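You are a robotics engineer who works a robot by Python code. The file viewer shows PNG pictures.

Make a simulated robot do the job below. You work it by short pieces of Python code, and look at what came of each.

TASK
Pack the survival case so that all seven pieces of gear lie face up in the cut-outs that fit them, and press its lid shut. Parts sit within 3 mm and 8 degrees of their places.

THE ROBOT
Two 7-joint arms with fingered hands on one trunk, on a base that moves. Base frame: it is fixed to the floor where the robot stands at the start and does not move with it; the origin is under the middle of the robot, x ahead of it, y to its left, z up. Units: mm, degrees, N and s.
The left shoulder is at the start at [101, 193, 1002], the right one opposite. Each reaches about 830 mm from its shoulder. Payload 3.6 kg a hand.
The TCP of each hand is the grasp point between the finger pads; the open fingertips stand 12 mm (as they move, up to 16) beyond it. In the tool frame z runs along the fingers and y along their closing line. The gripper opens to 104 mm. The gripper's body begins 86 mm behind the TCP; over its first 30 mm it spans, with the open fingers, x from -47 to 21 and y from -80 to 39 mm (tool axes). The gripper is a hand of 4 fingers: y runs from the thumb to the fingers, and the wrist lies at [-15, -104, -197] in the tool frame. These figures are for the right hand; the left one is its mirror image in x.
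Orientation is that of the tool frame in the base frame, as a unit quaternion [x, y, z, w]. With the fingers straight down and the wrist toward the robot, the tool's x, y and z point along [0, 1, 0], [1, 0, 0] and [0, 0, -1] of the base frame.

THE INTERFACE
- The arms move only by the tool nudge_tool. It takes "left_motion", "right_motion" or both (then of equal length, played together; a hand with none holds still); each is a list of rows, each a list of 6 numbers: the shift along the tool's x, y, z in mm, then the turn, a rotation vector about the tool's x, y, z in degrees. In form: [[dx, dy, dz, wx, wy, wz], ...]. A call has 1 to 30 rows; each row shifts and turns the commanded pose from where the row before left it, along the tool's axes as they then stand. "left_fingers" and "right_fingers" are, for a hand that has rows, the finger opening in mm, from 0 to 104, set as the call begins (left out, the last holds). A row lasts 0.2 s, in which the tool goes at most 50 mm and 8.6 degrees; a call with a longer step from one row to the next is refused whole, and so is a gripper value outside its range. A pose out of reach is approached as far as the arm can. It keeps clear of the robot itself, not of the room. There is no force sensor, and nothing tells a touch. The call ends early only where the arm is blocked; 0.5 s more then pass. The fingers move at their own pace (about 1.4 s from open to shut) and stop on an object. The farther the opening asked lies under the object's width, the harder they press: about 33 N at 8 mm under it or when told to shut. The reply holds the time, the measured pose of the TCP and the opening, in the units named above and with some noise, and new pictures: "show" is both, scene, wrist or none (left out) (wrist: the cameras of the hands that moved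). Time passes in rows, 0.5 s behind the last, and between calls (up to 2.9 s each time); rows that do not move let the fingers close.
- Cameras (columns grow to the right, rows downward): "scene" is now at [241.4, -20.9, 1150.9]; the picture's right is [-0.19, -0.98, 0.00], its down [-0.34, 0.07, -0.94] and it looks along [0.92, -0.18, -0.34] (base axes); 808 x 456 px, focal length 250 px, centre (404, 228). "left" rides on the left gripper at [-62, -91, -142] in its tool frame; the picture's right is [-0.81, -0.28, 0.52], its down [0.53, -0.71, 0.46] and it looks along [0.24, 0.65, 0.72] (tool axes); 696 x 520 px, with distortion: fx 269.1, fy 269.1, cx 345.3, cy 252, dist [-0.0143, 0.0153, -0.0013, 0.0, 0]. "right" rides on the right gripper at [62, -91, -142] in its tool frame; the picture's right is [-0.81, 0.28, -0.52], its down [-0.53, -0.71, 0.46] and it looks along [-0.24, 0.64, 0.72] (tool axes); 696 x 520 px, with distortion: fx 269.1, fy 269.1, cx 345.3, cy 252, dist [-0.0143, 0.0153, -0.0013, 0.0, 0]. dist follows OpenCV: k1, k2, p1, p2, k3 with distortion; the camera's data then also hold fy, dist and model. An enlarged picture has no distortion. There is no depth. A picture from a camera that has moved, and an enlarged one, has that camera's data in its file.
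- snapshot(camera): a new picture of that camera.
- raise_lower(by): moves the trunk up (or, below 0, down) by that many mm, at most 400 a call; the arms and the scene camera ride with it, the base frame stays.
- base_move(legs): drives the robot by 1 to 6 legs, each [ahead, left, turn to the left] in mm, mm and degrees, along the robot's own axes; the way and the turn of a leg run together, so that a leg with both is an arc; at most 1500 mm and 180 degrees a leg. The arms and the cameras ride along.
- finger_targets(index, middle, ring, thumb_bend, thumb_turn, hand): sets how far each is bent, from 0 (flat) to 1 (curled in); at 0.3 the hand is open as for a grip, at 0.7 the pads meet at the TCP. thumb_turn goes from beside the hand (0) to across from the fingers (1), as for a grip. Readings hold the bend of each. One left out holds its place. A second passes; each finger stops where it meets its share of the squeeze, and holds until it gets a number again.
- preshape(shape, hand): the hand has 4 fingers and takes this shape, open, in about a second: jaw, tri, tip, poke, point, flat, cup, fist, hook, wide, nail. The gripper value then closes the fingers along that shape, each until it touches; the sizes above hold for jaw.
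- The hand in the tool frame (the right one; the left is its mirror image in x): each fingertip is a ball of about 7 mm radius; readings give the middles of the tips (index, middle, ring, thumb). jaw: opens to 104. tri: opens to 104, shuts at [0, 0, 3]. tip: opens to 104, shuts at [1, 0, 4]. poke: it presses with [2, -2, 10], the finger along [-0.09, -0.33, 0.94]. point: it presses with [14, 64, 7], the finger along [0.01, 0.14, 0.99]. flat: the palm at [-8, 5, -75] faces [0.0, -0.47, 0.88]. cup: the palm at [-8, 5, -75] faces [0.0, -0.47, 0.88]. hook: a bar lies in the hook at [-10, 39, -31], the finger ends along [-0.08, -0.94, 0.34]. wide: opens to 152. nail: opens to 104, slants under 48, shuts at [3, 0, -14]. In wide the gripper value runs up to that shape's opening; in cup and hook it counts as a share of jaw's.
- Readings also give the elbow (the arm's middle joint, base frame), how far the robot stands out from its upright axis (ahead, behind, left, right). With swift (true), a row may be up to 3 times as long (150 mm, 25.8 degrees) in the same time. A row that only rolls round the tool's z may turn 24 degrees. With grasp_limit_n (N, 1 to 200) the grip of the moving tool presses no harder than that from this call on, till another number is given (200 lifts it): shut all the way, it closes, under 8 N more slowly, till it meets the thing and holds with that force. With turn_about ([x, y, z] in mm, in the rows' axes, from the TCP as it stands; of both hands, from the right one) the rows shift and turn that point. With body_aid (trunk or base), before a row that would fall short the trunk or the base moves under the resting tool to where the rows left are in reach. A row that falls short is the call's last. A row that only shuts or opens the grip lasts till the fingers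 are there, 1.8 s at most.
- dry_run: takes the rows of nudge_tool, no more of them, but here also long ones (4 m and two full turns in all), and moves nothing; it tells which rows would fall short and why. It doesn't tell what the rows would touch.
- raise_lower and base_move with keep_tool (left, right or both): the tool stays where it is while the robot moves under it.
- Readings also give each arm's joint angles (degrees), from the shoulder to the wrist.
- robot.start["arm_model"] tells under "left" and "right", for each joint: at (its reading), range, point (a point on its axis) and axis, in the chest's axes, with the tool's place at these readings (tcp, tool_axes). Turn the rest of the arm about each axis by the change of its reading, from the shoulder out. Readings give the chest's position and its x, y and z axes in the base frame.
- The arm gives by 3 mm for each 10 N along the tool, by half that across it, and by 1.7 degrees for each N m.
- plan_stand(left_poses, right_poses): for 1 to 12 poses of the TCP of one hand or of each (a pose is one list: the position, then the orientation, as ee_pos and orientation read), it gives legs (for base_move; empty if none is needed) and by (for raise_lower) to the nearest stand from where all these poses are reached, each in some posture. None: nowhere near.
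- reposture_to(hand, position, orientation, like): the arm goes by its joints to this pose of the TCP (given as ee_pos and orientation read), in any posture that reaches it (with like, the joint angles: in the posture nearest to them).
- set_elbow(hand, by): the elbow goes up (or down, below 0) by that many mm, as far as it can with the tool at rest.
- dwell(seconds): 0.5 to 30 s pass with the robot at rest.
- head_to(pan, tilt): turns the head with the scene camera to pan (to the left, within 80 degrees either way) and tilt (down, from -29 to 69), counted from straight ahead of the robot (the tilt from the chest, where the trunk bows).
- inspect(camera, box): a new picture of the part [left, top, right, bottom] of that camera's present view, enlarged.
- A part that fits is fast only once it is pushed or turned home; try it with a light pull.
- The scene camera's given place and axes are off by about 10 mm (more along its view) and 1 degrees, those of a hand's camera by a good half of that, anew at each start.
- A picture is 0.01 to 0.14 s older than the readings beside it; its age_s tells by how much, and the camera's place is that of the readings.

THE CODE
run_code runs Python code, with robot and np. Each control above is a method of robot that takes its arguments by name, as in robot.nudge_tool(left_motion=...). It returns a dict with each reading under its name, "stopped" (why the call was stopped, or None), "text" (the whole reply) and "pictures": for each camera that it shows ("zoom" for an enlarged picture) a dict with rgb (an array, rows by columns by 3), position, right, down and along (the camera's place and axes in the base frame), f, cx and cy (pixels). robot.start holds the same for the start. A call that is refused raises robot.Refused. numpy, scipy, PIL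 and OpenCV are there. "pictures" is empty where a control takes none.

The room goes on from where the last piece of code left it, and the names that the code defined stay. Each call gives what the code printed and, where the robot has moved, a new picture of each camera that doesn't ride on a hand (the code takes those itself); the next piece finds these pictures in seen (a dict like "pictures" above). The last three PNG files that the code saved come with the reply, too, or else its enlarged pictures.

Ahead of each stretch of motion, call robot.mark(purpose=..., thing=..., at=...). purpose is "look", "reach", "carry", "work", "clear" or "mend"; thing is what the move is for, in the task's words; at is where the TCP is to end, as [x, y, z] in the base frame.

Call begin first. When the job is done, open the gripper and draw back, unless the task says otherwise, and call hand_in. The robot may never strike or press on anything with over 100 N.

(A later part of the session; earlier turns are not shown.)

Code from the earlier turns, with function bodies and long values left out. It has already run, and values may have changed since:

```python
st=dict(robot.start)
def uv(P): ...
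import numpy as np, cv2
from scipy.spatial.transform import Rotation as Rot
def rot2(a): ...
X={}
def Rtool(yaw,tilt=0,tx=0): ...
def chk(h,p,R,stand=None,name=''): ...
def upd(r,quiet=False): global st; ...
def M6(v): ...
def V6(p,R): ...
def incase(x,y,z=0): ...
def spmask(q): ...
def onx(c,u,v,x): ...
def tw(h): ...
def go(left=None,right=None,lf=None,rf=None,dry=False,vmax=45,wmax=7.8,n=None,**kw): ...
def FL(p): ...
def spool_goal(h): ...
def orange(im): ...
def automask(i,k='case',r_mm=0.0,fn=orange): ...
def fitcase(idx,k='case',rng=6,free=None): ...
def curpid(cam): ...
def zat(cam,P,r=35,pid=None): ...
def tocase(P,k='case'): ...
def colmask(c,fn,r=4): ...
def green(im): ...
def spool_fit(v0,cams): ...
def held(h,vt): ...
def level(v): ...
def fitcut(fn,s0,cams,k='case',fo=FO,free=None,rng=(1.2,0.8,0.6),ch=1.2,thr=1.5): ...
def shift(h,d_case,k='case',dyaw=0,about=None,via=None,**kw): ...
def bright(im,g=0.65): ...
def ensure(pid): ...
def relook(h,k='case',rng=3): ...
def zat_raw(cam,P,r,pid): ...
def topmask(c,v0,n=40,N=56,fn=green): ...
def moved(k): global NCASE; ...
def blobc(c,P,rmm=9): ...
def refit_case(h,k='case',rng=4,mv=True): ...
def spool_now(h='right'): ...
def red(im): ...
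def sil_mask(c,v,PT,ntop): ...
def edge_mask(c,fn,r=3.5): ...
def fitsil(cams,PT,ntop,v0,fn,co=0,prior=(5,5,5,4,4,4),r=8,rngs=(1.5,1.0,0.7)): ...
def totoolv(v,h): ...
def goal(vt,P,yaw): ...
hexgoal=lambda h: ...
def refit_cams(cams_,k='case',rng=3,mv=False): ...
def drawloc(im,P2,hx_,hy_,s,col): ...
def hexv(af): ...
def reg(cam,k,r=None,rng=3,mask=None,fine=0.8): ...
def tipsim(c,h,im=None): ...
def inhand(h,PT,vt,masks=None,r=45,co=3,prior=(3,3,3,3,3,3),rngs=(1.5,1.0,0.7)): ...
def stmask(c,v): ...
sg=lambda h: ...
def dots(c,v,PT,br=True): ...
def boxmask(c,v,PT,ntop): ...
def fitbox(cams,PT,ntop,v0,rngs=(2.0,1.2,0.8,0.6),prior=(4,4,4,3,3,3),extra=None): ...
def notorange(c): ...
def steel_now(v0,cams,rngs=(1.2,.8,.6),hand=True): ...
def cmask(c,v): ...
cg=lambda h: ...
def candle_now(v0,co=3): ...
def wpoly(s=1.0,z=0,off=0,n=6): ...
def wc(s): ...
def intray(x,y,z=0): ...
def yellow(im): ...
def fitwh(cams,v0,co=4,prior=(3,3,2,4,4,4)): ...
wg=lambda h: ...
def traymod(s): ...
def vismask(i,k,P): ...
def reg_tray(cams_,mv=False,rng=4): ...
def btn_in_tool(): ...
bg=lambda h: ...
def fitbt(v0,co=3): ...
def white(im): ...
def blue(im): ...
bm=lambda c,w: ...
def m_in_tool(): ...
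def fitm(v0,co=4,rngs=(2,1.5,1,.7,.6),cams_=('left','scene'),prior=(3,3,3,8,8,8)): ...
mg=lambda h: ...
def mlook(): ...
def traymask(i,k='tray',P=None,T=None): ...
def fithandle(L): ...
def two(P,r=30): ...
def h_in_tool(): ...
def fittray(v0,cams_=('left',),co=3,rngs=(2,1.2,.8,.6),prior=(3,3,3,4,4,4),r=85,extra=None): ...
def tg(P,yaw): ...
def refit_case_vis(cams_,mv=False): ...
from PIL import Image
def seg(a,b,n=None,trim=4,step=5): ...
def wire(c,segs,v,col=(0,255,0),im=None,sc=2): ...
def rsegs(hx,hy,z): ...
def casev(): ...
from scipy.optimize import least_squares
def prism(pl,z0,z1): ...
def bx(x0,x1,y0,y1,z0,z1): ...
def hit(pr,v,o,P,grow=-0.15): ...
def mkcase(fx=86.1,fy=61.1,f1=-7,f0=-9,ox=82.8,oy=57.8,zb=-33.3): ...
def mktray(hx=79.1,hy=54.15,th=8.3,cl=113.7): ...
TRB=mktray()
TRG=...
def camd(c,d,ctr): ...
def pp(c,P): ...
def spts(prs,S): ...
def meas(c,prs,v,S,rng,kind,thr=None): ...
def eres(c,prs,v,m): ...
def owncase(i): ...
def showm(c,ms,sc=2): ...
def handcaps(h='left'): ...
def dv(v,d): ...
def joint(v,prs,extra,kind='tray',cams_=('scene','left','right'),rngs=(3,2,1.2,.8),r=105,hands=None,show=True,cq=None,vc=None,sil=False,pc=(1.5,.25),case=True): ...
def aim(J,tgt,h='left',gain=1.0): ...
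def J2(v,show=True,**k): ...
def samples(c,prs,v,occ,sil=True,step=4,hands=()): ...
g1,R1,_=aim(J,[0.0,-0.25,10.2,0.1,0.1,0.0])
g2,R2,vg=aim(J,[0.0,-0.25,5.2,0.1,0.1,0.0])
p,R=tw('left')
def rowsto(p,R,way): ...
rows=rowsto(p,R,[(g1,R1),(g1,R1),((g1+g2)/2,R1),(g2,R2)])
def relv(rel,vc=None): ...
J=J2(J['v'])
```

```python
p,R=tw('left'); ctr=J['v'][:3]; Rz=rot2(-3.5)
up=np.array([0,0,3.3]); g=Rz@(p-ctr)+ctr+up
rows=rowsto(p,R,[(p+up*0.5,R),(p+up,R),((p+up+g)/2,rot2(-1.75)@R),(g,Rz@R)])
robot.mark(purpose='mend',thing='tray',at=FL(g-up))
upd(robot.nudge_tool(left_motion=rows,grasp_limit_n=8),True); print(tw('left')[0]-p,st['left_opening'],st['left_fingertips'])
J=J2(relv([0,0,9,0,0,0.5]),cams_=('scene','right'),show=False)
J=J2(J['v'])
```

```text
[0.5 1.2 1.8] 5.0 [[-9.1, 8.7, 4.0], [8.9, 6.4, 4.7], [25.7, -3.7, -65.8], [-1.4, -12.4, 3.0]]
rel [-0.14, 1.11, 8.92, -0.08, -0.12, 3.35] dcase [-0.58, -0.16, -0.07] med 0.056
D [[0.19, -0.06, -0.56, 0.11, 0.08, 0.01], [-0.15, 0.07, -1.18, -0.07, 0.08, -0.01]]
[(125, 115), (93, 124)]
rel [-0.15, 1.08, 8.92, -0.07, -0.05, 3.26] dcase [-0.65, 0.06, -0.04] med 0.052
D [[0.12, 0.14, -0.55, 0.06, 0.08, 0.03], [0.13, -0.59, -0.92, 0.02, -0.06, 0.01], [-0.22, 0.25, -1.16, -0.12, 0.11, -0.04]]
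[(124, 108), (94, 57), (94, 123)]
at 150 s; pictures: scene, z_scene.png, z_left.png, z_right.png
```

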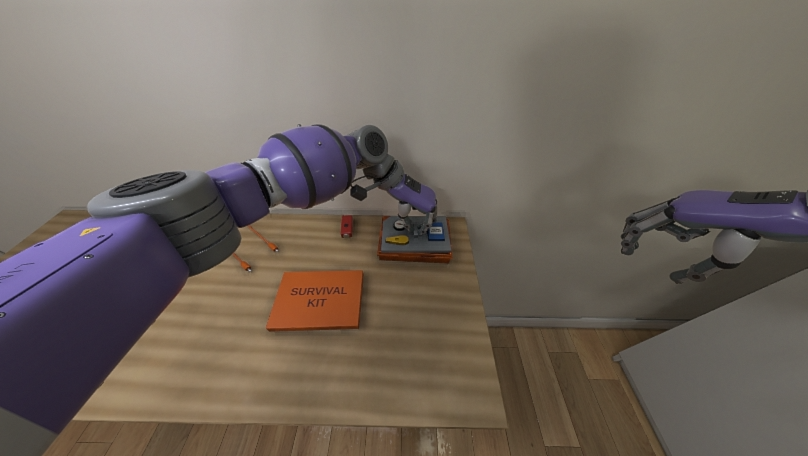

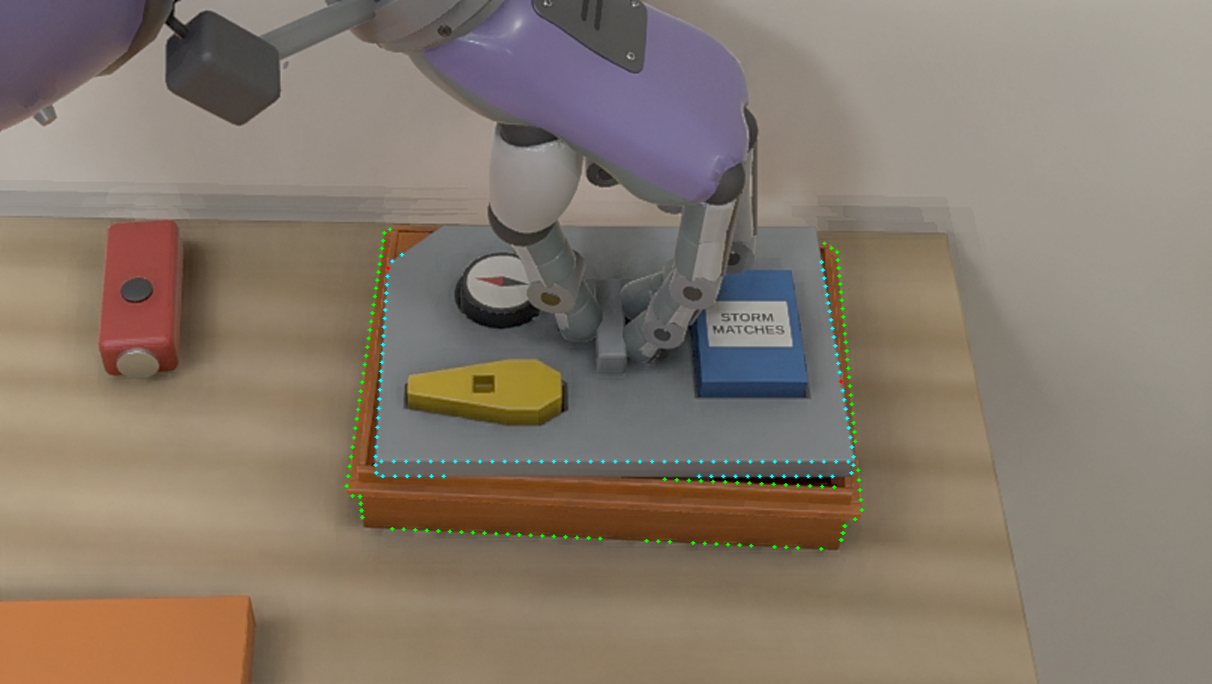

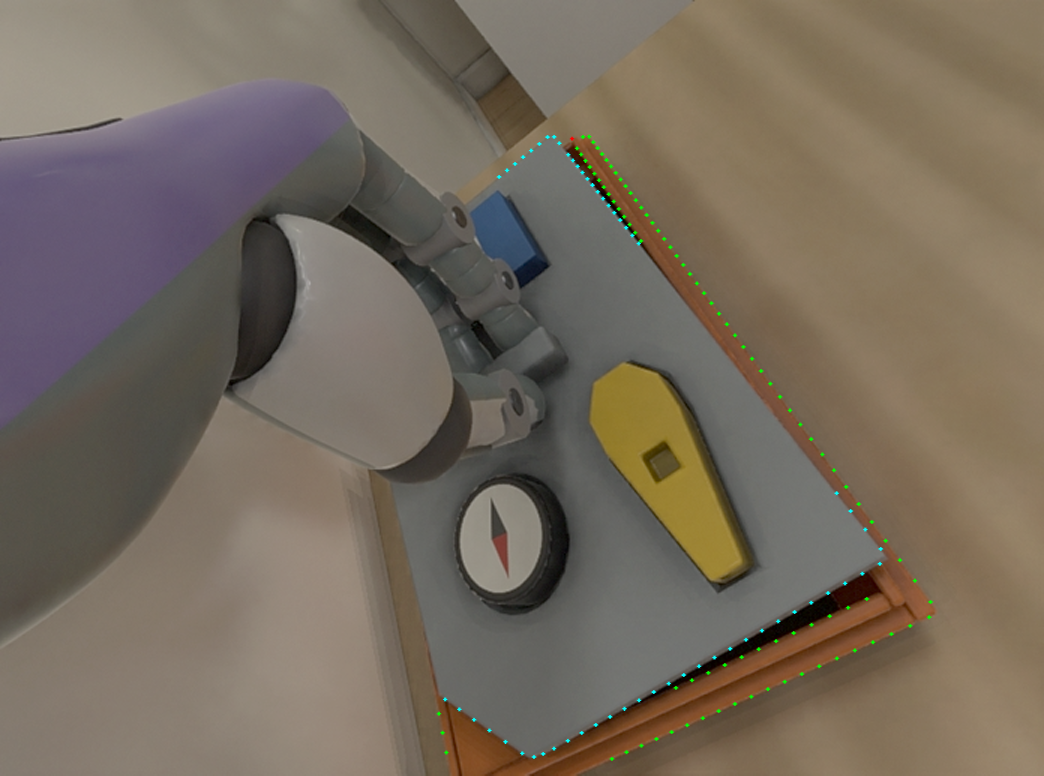

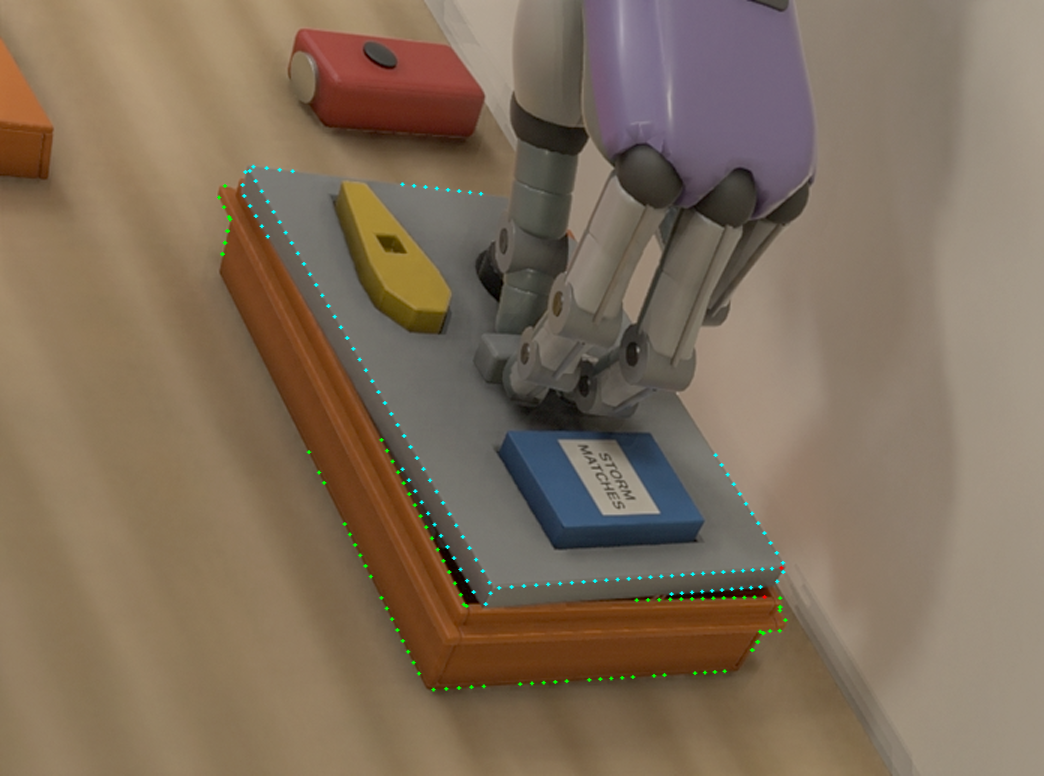

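```python
p,R=tw('left'); up=np.array([0,0,2.2])+rot2(72)@np.array([0.1,-0.8,0])
rows=rowsto(p,R,[(p+up*.5,R),(p+up,R)])
robot.mark(purpose='mend',thing='tray',at=FL(p+up))
upd(robot.nudge_tool(left_motion=rows),True); print(tw('left')[0]-p,st['left_opening'],st['left_fingertips'])
J=J2(relv([0,0.5,10,0,0,1.8]),cams_=('scene','right'),show=False)
J=J2(J['v'])
```

```text
[-0.2  0.1  1.3] 4.4 [[-8.7, 7.7, 4.1], [8.7, 8.4, 3.7], [25.7, -3.7, -65.8], [-0.7, -11.6, 2.9]]
rel [1.13, 0.29, 8.98, -0.26, -0.24, 0.78] dcase [-0.4, -0.16, -0.07] med 0.048
D [[0.27, 0.01, -0.49, 0.03, 0.08, 0.03], [-0.24, 0.0, -0.91, -0.06, 0.07, -0.03]]
[(130, 101), (101, 119)]
rel [1.09, 0.34, 9.02, -0.24, -0.19, 0.69] dcase [-0.6, -0.16, -0.03] med 0.045
D [[0.02, -0.02, -0.42, 0.05, 0.08, 0.05], [1.18, 0.03, -1.68, 0.1, -0.06, -0.03], [-0.44, 0.0, -0.91, -0.08, 0.1, -0.02]]
[(129, 92), (83, 52), (101, 118)]
at 150 s; pictures: scene, z_scene.png, z_left.png, z_right.png
```

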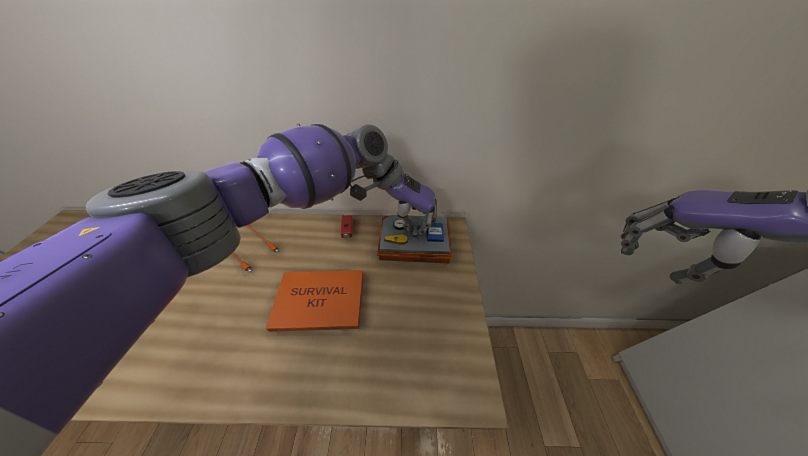

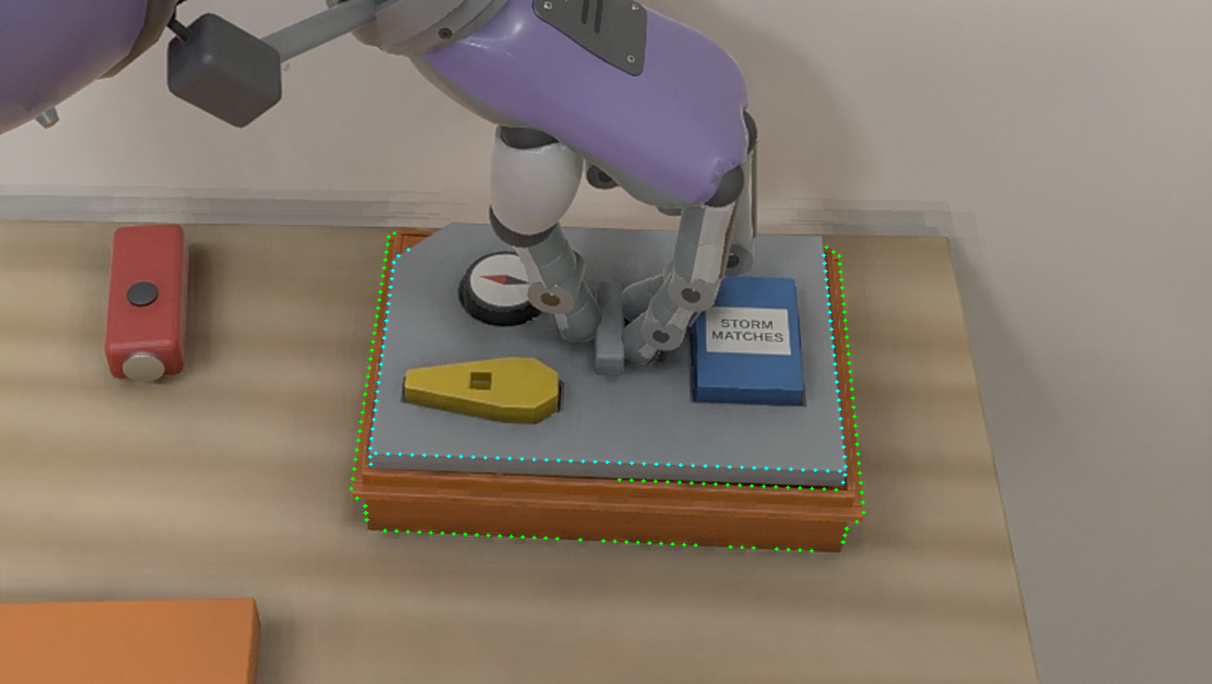

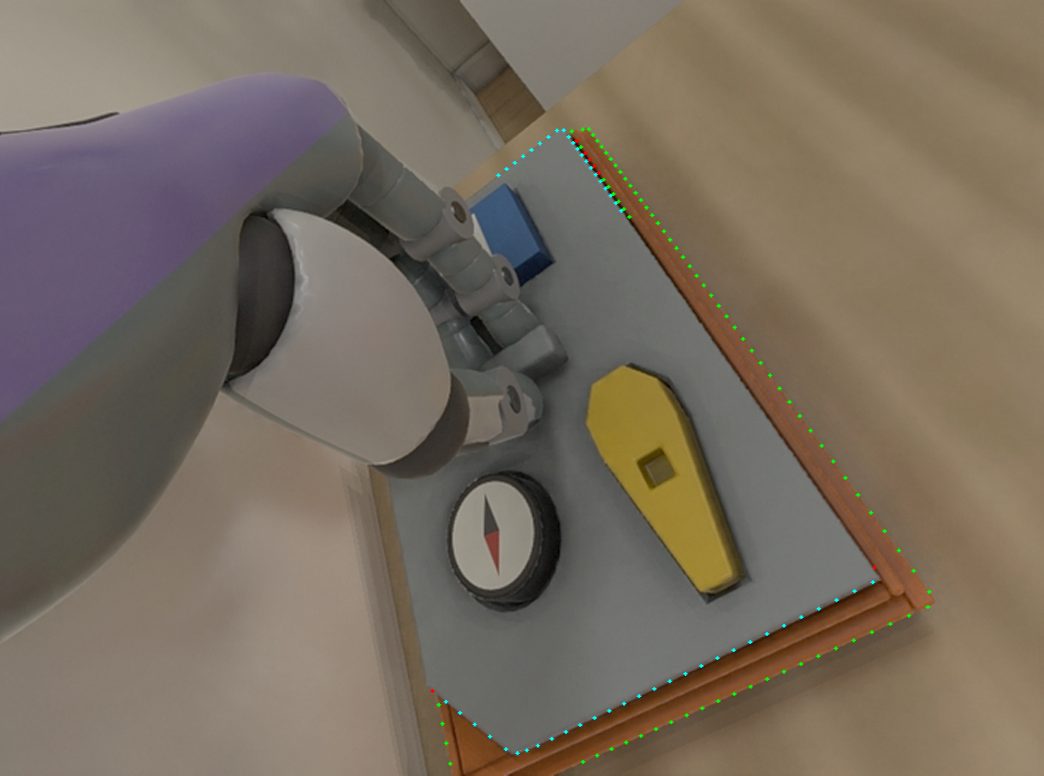

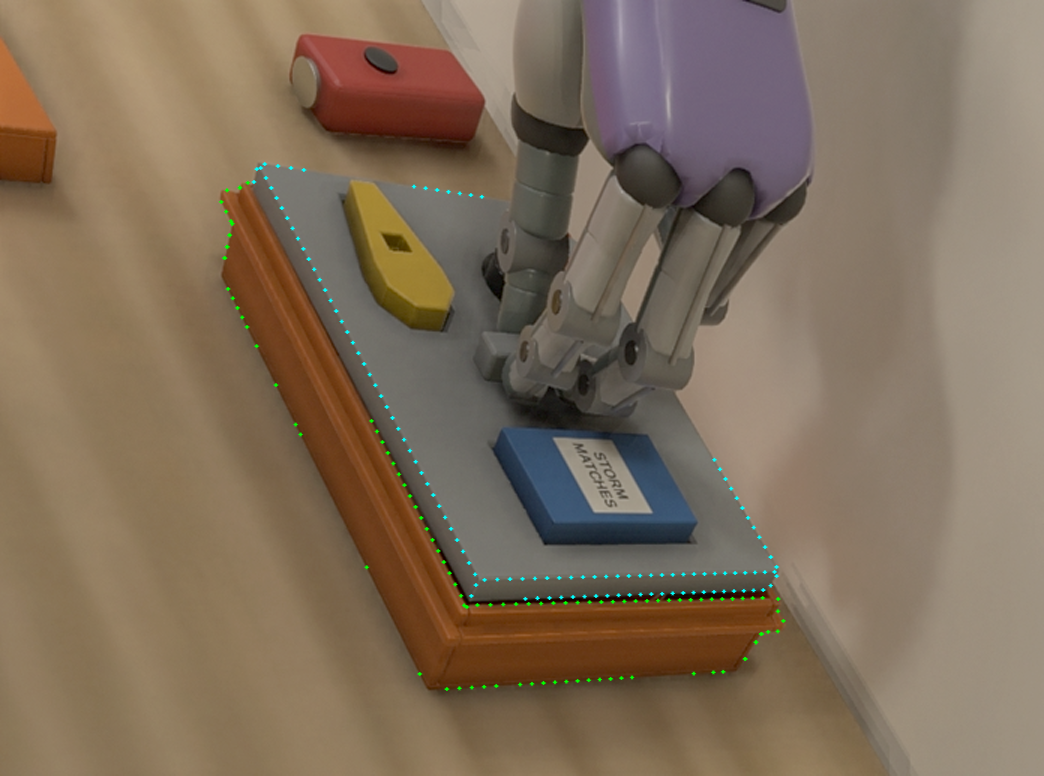

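```python
p,R=tw('left'); ctr=J['v'][:3]; Rz=rot2(-0.8); g=Rz@(p-ctr)+ctr+rot2(72)@np.array([-1.3,-0.4,0.2]); dn=np.array([0,0,-1.])
rows=rowsto(p,R,[(g,Rz@R),(g,Rz@R),(g+2*dn,Rz@R),(g+4.5*dn,Rz@R)])
robot.mark(purpose='carry',thing='tray',at=FL(g+4.5*dn))
upd(robot.nudge_tool(left_motion=rows),True); print(tw('left')[0]-p,st['left_opening'],st['left_fingertips'])
for z0 in (5,8.5):
    J=J2(relv([0,0,z0,0,0,0.]),cams_=('scene','right'),show=(z0>6))
```

```text
[-0.1 -2.5 -4.5] 4.0 [[-8.7, 7.7, 4.1], [8.7, 8.4, 3.7], [25.7, -3.7, -65.8], [-0.7, -11.6, 2.9]]
rel [-0.75, -0.75, 5.69, -0.33, 0.15, 0.09] dcase [-0.49, -0.24, -0.08] med 0.036
D [[0.32, 0.02, -0.62, 0.06, 0.2, 0.01], [-0.27, -0.0, -0.89, -0.01, 0.13, -0.01]]
[(153, 88), (129, 91)]
rel [-0.74, -0.71, 5.73, -0.33, 0.15, 0.1] dcase [-0.45, -0.19, -0.09] med 0.032
D [[0.35, 0.04, -0.56, 0.03, 0.15, 0.01], [-0.31, -0.03, -0.81, -0.01, 0.13, -0.01]]
[(153, 88), (129, 91)]
at 151 s; pictures: scene, z_scene.png, z_right.png
```

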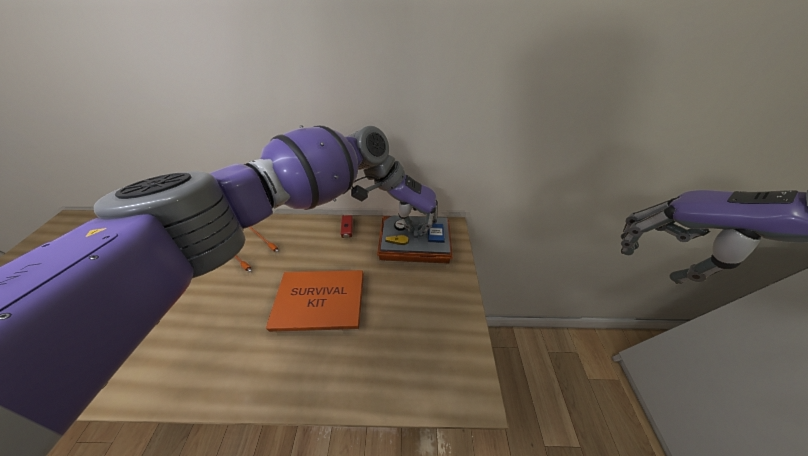

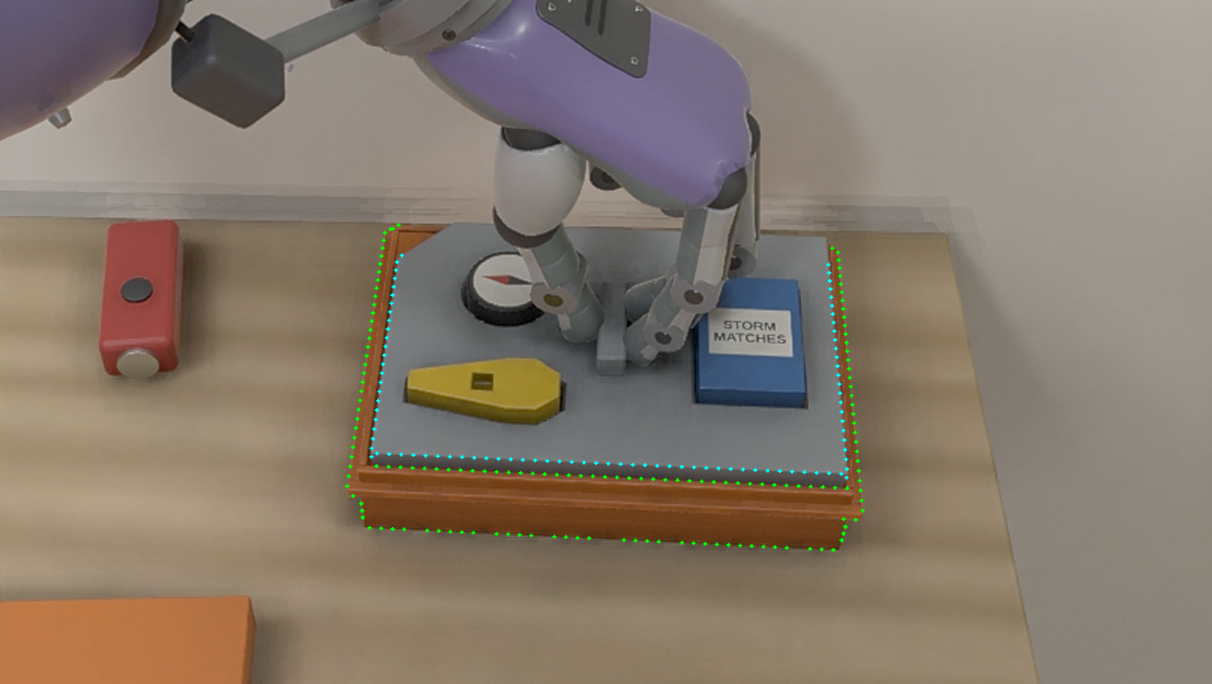

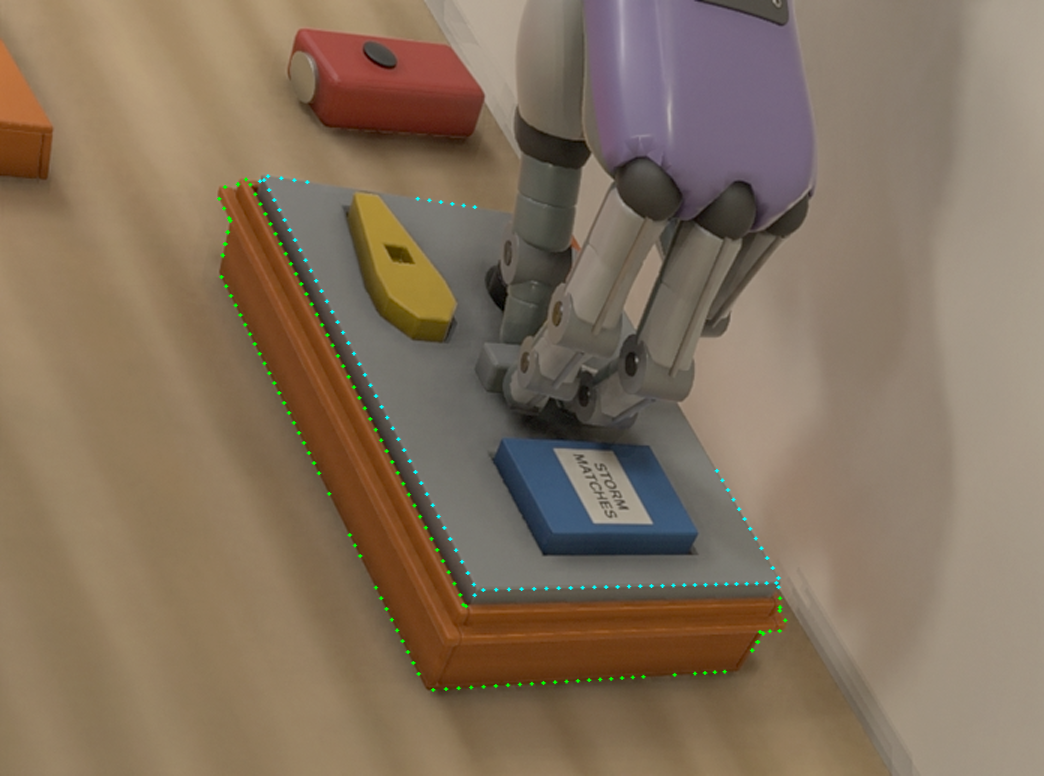

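```python
p,R=tw('left'); d=rot2(72)@np.array([0.6,0.6,0])
rows=rowsto(p,R,[(p+d*.6+3*dn,R),(p+d+6.5*dn,R),(p+d+9*dn,R),(p+d+11*dn,R)])
robot.mark(purpose='carry',thing='tray',at=FL(p+d+10*dn))
upd(robot.nudge_tool(left_motion=rows),True); print(tw('left')[0]-p,st['left_opening'],st['left_fingertips'])
J=J2(relv([0,0,-3,0,0,0.]),cams_=('scene','right','left'),show=True)
```

```text
[-0.3 -0.1 -7.9] 4.4 [[-8.7, 7.7, 4.1], [8.7, 8.4, 3.7], [25.7, -3.7, -65.8], [0.4, -11.9, 3.4]]
rel [-0.6, -0.52, 1.56, -1.73, 1.98, -0.34] dcase [-0.74, -0.5, -0.08] med 0.046
D [[0.05, -0.2, -0.46, 0.06, 0.24, 0.02], [-0.43, -0.17, -0.89, -0.05, 0.18, -0.01], [1.36, 0.66, -1.5, -0.4, -0.38, -0.01]]
[(155, 23), (127, 6), (143, 42)]
at 152 s; pictures: scene, z_scene.png, z_right.png, z_left.png
```

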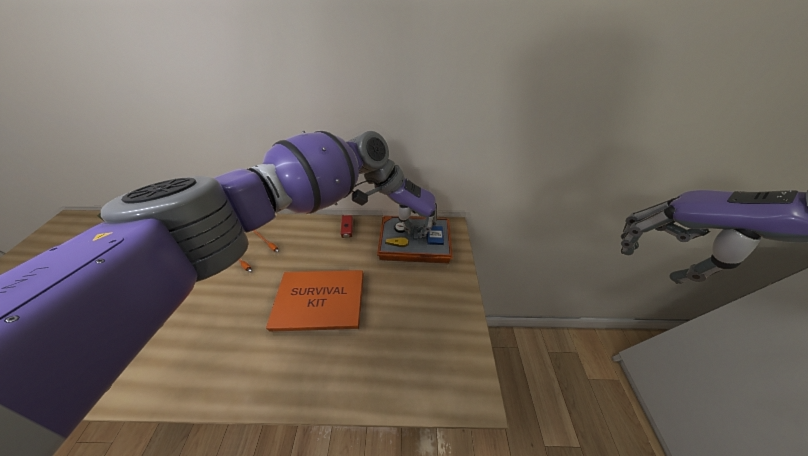

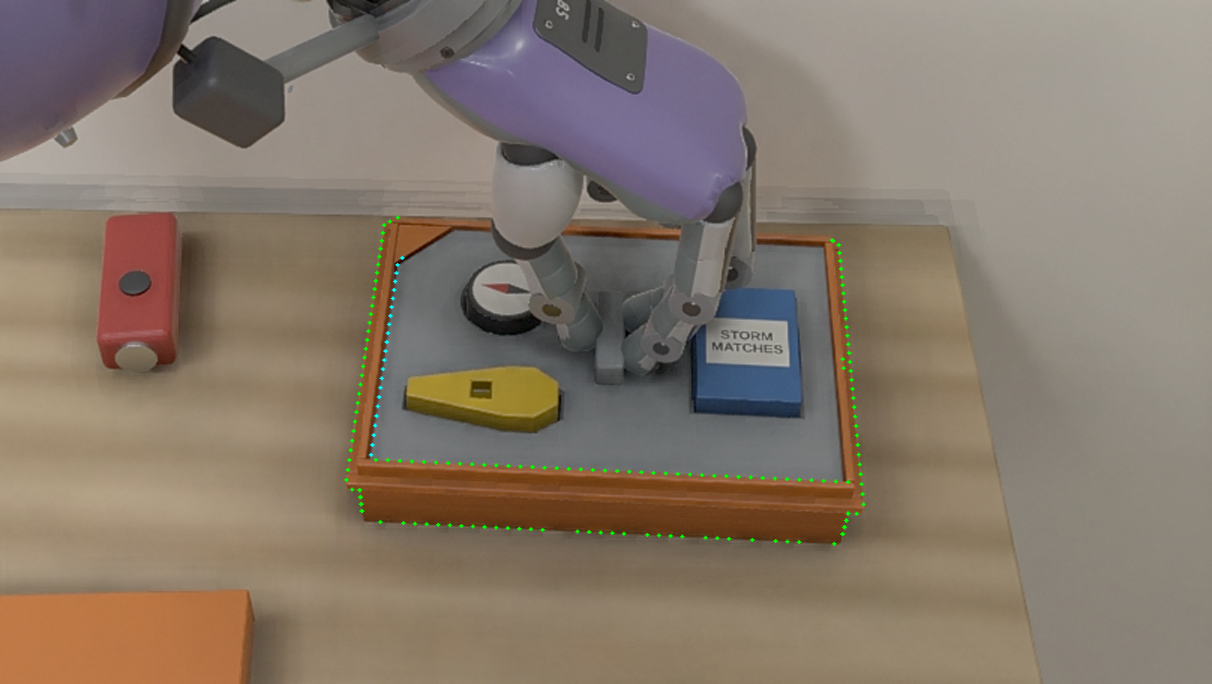

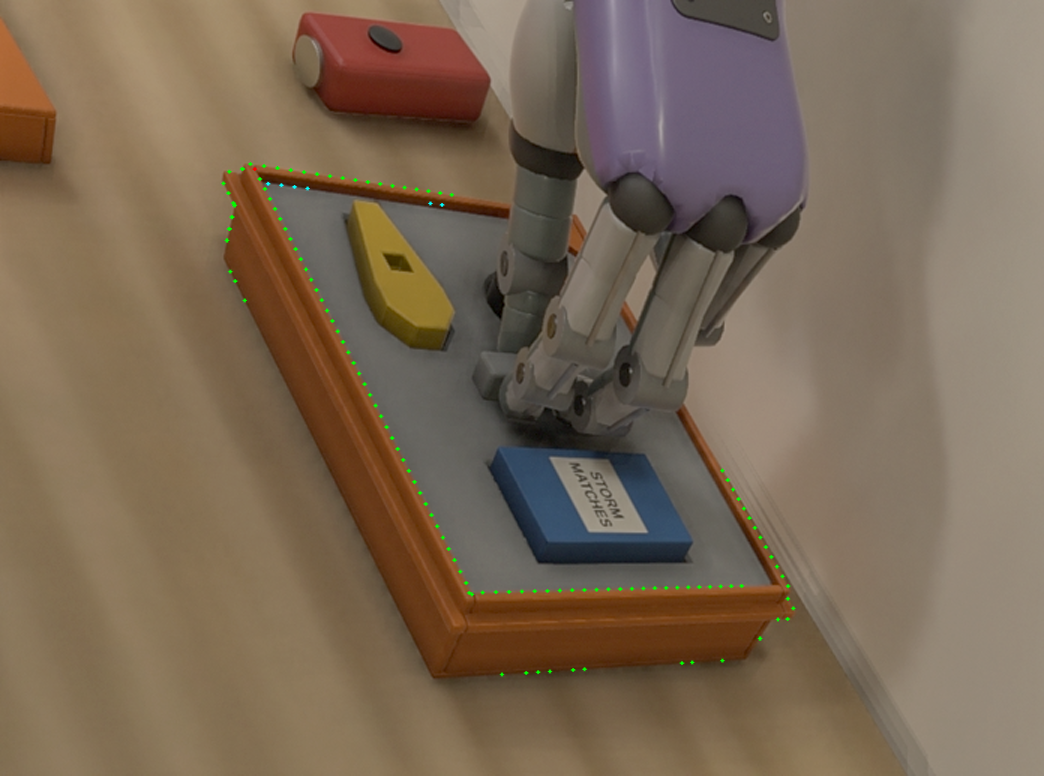

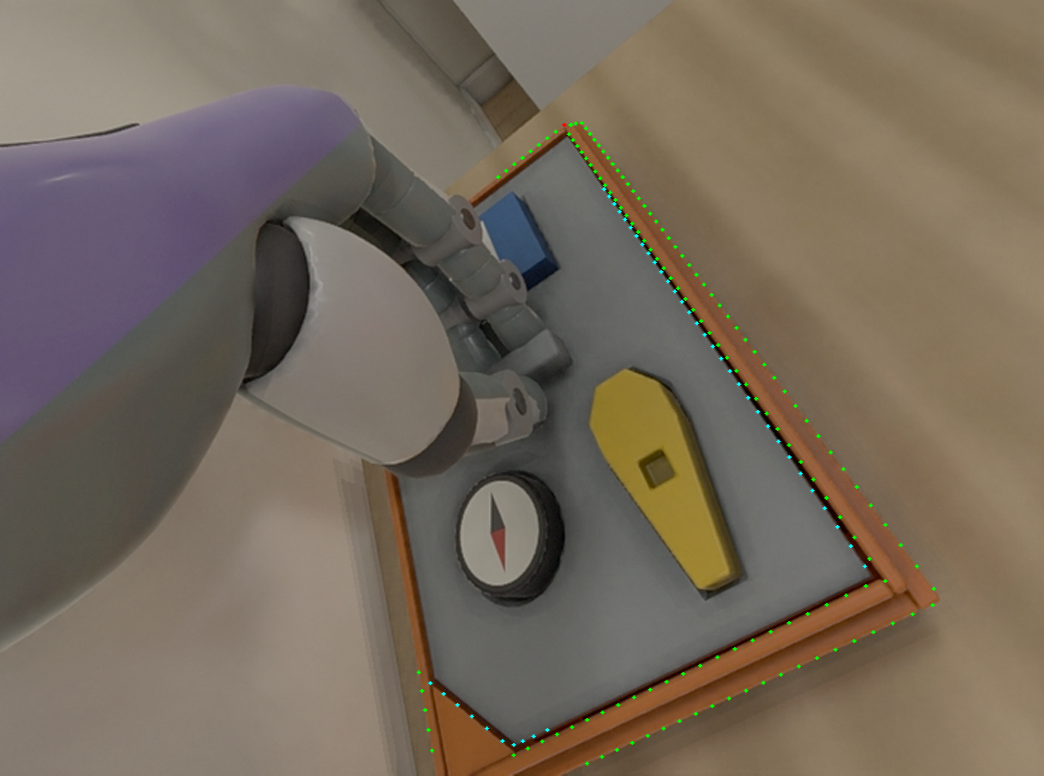

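```python
_hit=hit
GROW=[1.0]
def hit(pr,v,o,P,grow=-0.15): return _hit(pr,v,o,P,GROW[0] if grow==1.0 else grow)
GROW[0]=-0.3
def handcaps(h='left'):
    p,R=tw(h); return [(p+R@np.array([0,0,-8.]),p+R@np.array([0,0,-150.]),18),(p+R@np.array([8,28,-35.]),p+R@np.array([10,30,-150.]),30),(p+R@np.array([0,-36,-50.]),p+R@np.array([0,-50,-150.]),24)]
J=joint(relv([-.5,-.5,-3,0,0,0.]),TRB,TRG,rngs=(1.5,1,.8),cams_=('scene','right','left'),sil=True,r=95)
```

```text
rel [-0.49, -0.91, -2.85, 0.26, -0.04, -0.21] dcase [-0.69, -0.46, -0.08] med 0.042
D [[0.09, -0.17, -0.45, 0.03, 0.22, -0.01], [-0.54, -0.19, -0.72, -0.08, 0.17, -0.02], [1.43, 0.73, -1.26, 0.0, -0.1, 0.04]]
[(164, 56), (189, 31), (139, 82)]
at 152 s; pictures: z_scene.png, z_right.png, z_left.png
```

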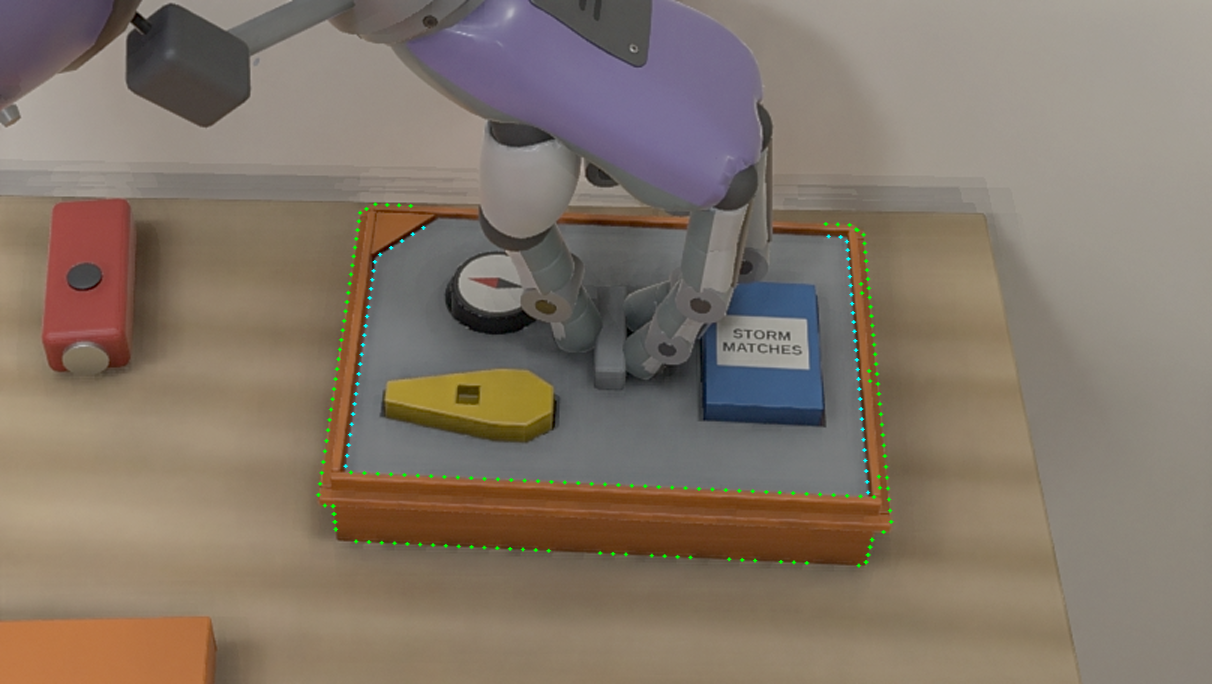

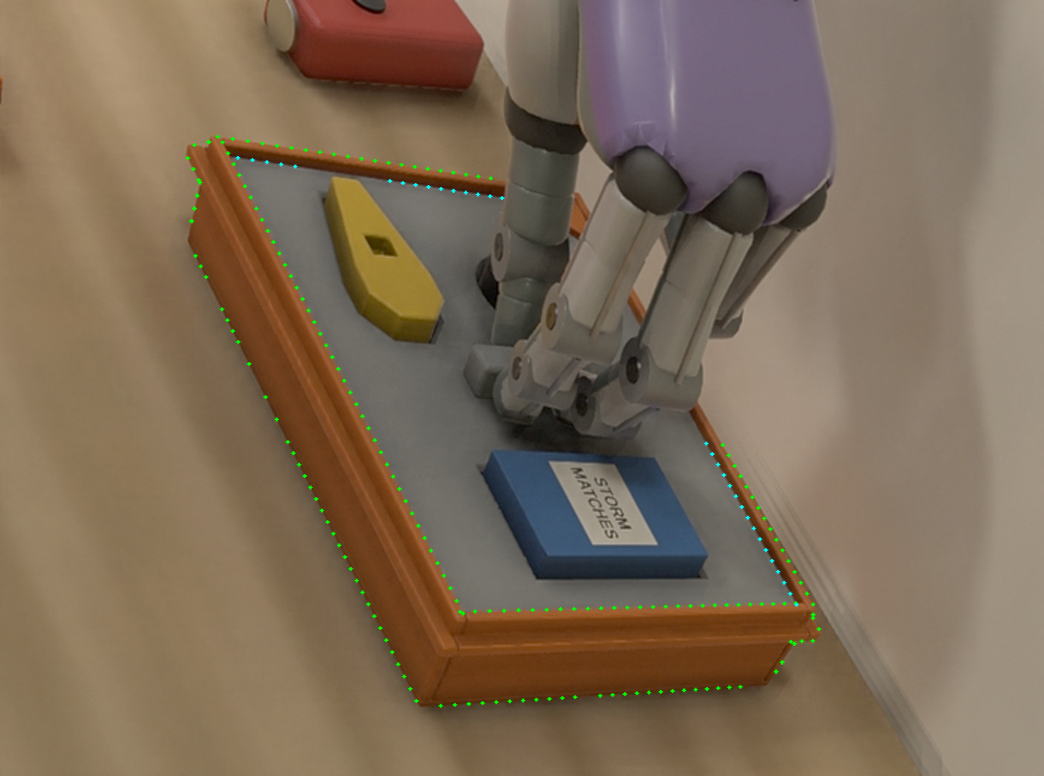

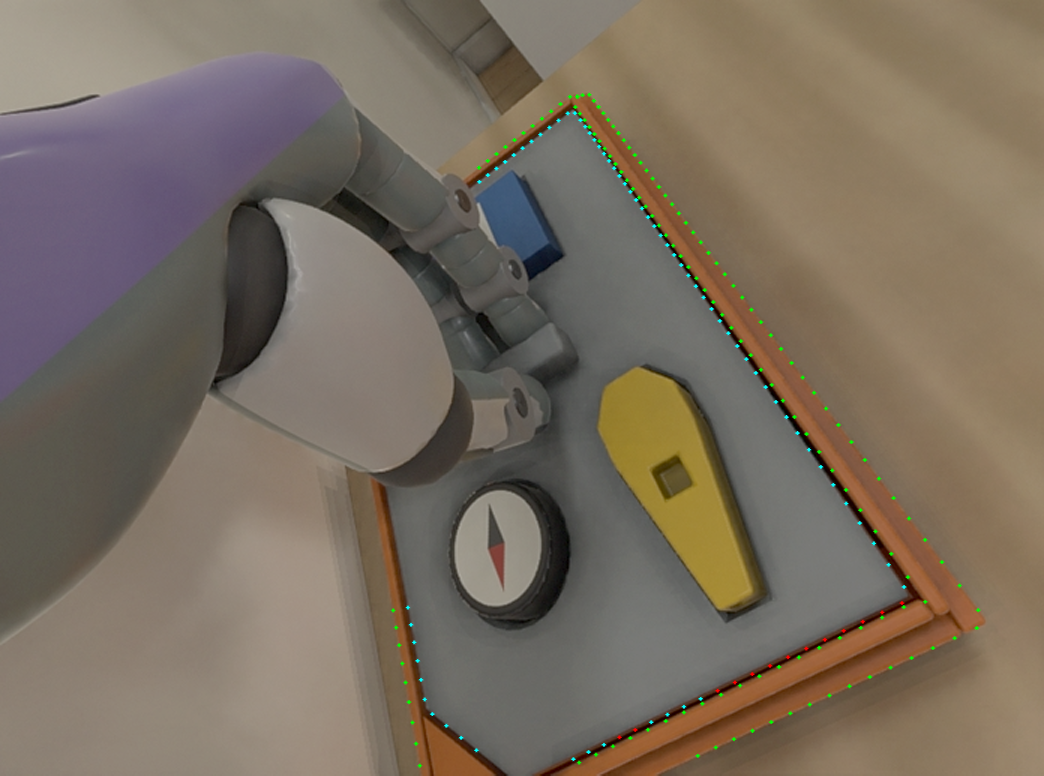

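```python
def mklid(hx=86.3,hy=61.3,h=17): return [bx(-hx,hx,-hy,hy,-h,0)]
LB=mklid()
vl=V6(X['lid'][:3],rot2(X['lid'][3]))
cq=[zat(c,vl[:3]-[0,0,8],r=100) for c in ('scene','right','left')]
for c,n in zip(cq,('scene','right','left')): Image.fromarray(wire(c,rsegs(86.3,61.3,0)+rsegs(86.3,61.3,-17),vl,sc=1.5)).save(f'/tmp/z_{n}.png')
print(uv(X['case'][:3]),uv(X['lid'][:3]))
for h in ('left',):
    chk(h,X['lid'][:3]+[0,0,-5],Rtool(-13.2),None,'lid'); chk(h,incase(0,0,8),Rtool(-18),None,'case'); chk(h,X['lid'][:3]+[0,0,70],Rtool(-13.2),None,'lid hi')
```

```text
[ 846.2 -568.9  834.3] [ 689.  -366.9  818.2]
lid left err 0.0 margin 14 [ 60  57 -67 130  17 -76  74] elbow [ 406 -218 1037]
case left err 0.0 margin 34 [ 77  11 -62  86  18 -81  57] elbow [ 477 -456 1000]
lid hi left err 0.0 margin 6 [ 84  62 -78 138  31 -81  80] elbow [ 439 -212 1101]
at 152 s; pictures: z_scene.png, z_right.png, z_left.png
```

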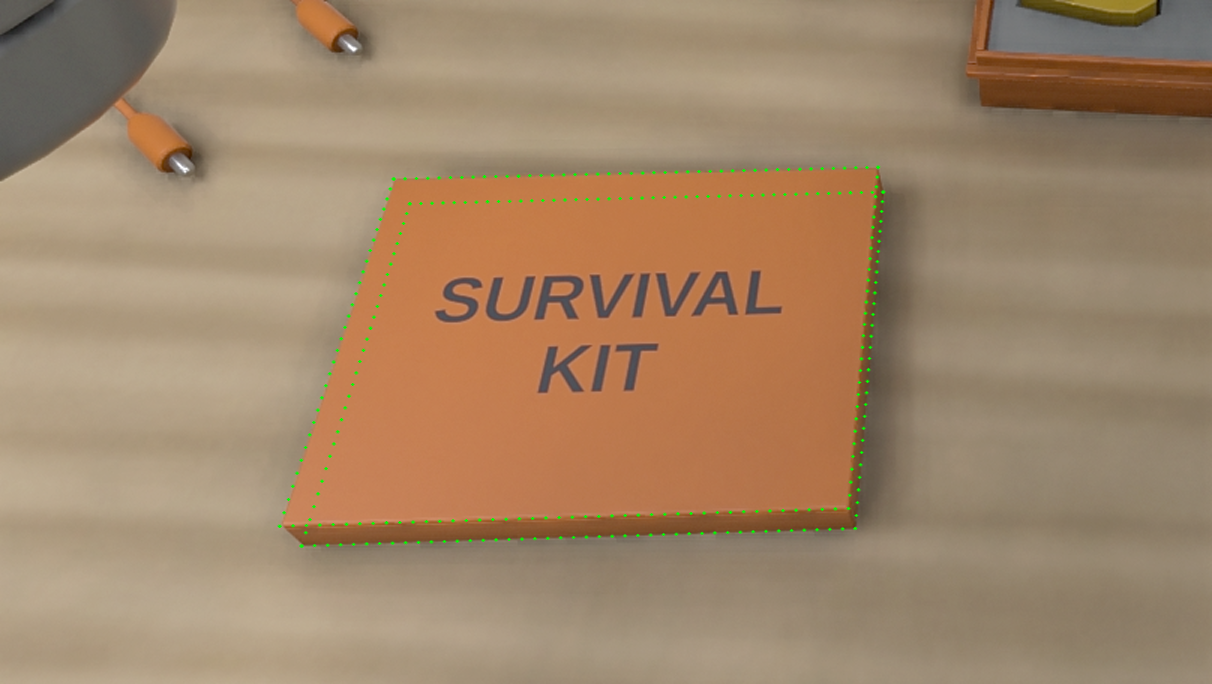

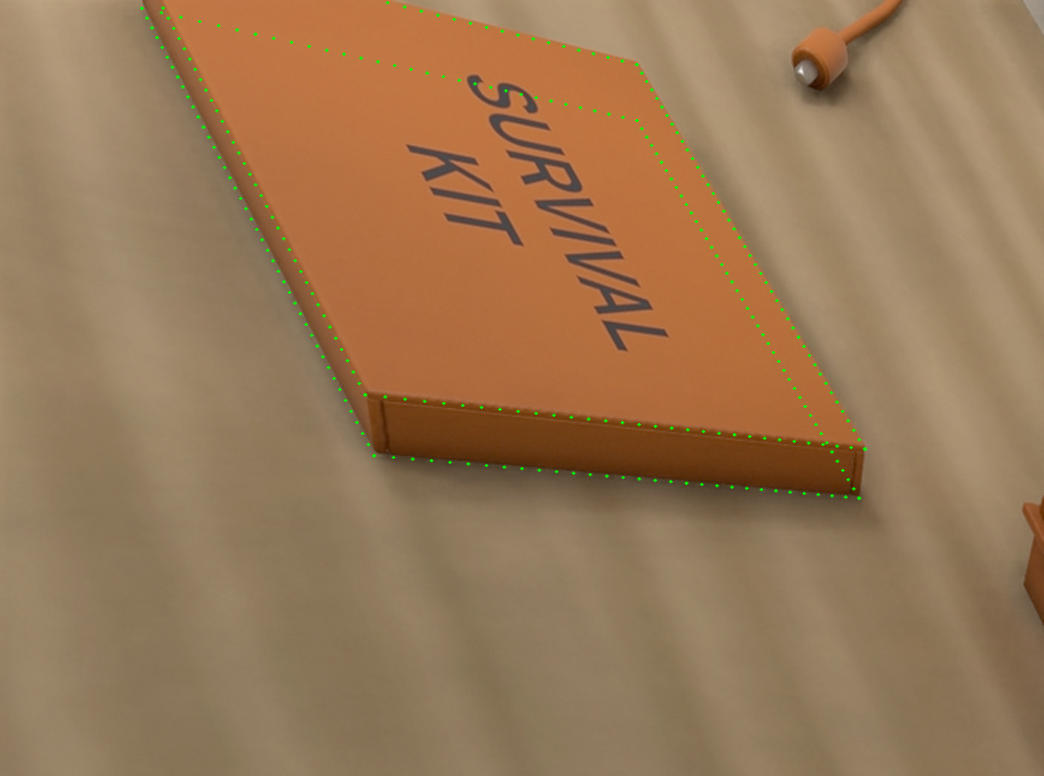

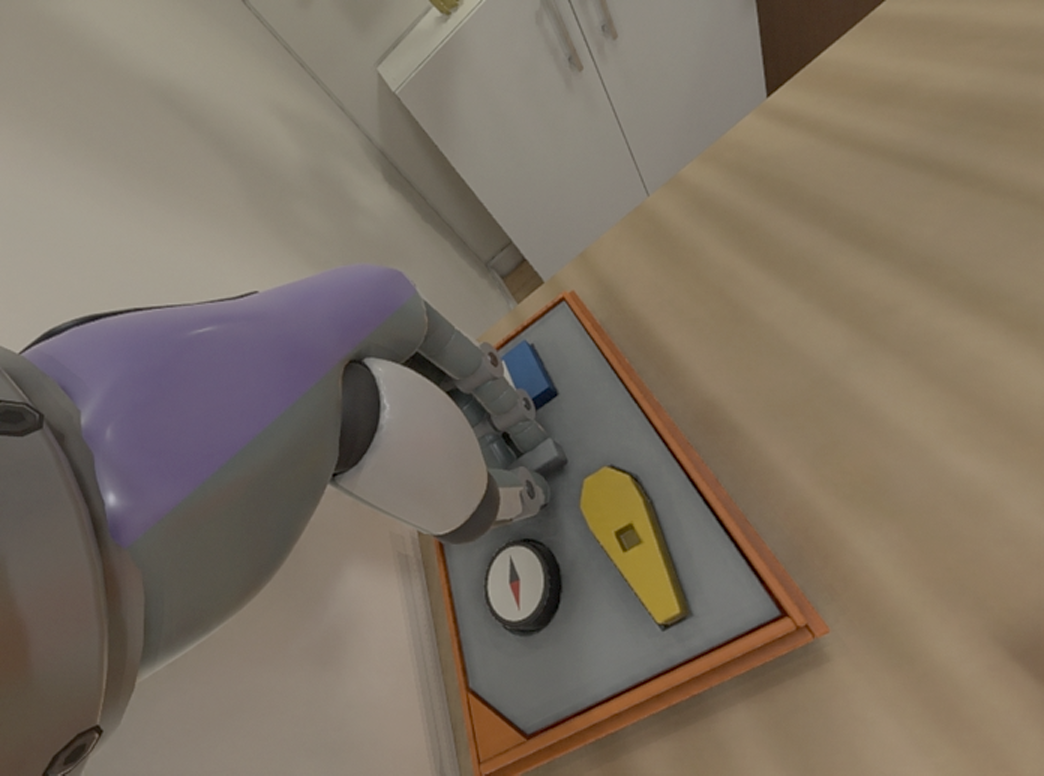

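```python
cq2=cq[:2]; ld=np.array([86.3,61.3,17.]); v=vl.copy(); D=np.zeros((2,6))
for rng in (1.5,1,.8):
    B=mklid(*ld); ms=[]
    for c,d in zip(cq2,D):
        c_=camd(c,d,vl[:3]); ms.append(meas(c_,B,v,samples(c_,B,v,[(B[0],v)]),rng,'or'))
    def F(x):
        B=mklid(*x[:3]); vv=dv(v,np.r_[x[3:6],0,0,x[6]]); D=x[7:].reshape(-1,6); return np.r_[np.concatenate([eres(camd(c,d,vl[:3]),B,vv,m) for c,d,m in zip(cq2,D,ms)])/.2,(D/[.7,.7,.7,.12,.12,.12]).ravel()]
    r=least_squares(F,np.r_[ld,0,0,0,0,D.ravel()],loss='soft_l1'); ld=r.x[:3]; v=dv(v,np.r_[r.x[3:6],0,0,r.x[6]]); D=r.x[7:].reshape(-1,6)
    print(ld.round(2).tolist(),v.round(2).tolist(),D.round(2).tolist(),np.median(np.abs(r.fun))*.2,len(r.fun))
vl=v.copy(); LB=mklid(*ld)
p,R=tw('left'); RL=Rtool(vl[5]-90)
hov=vl[:3]+RL@np.array([-8,0,0])+[0,0,42]
way=[(p+[0,0,40],R),(hov,RL),(hov-[0,0,47],RL)]
print(p,hov); go(left=way,dry=True)
```

```text
[85.88, 60.93, 17.48] [565.52, -538.16, 819.63, 0.0, 0.0, 76.71] [[0.3, -0.07, 0.16, -0.06, 0.03, -0.01], [-0.3, 0.07, -0.16, 0.02, -0.0, 0.01]] 0.026123913969549176 286
[85.87, 60.91, 17.53] [565.5, -538.17, 819.67, 0.0, 0.0, 76.71] [[0.31, -0.06, 0.14, -0.06, 0.02, -0.01], [-0.31, 0.06, -0.14, 0.03, 0.0, 0.01]] 0.026089376610049977 281
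[85.91, 60.94, 17.42] [565.54, -538.16, 819.58, 0.0, 0.0, 76.71] [[0.29, -0.07, 0.18, -0.04, 0.03, 0.0], [-0.29, 0.07, -0.18, 0.01, -0.0, -0.0]] 0.02578448588985001 281
[ 660.9 -777.1  845.2] [ 563.7 -545.9  861.6]
16 rows: every row is in reach
at 152 s; pictures: scene
```

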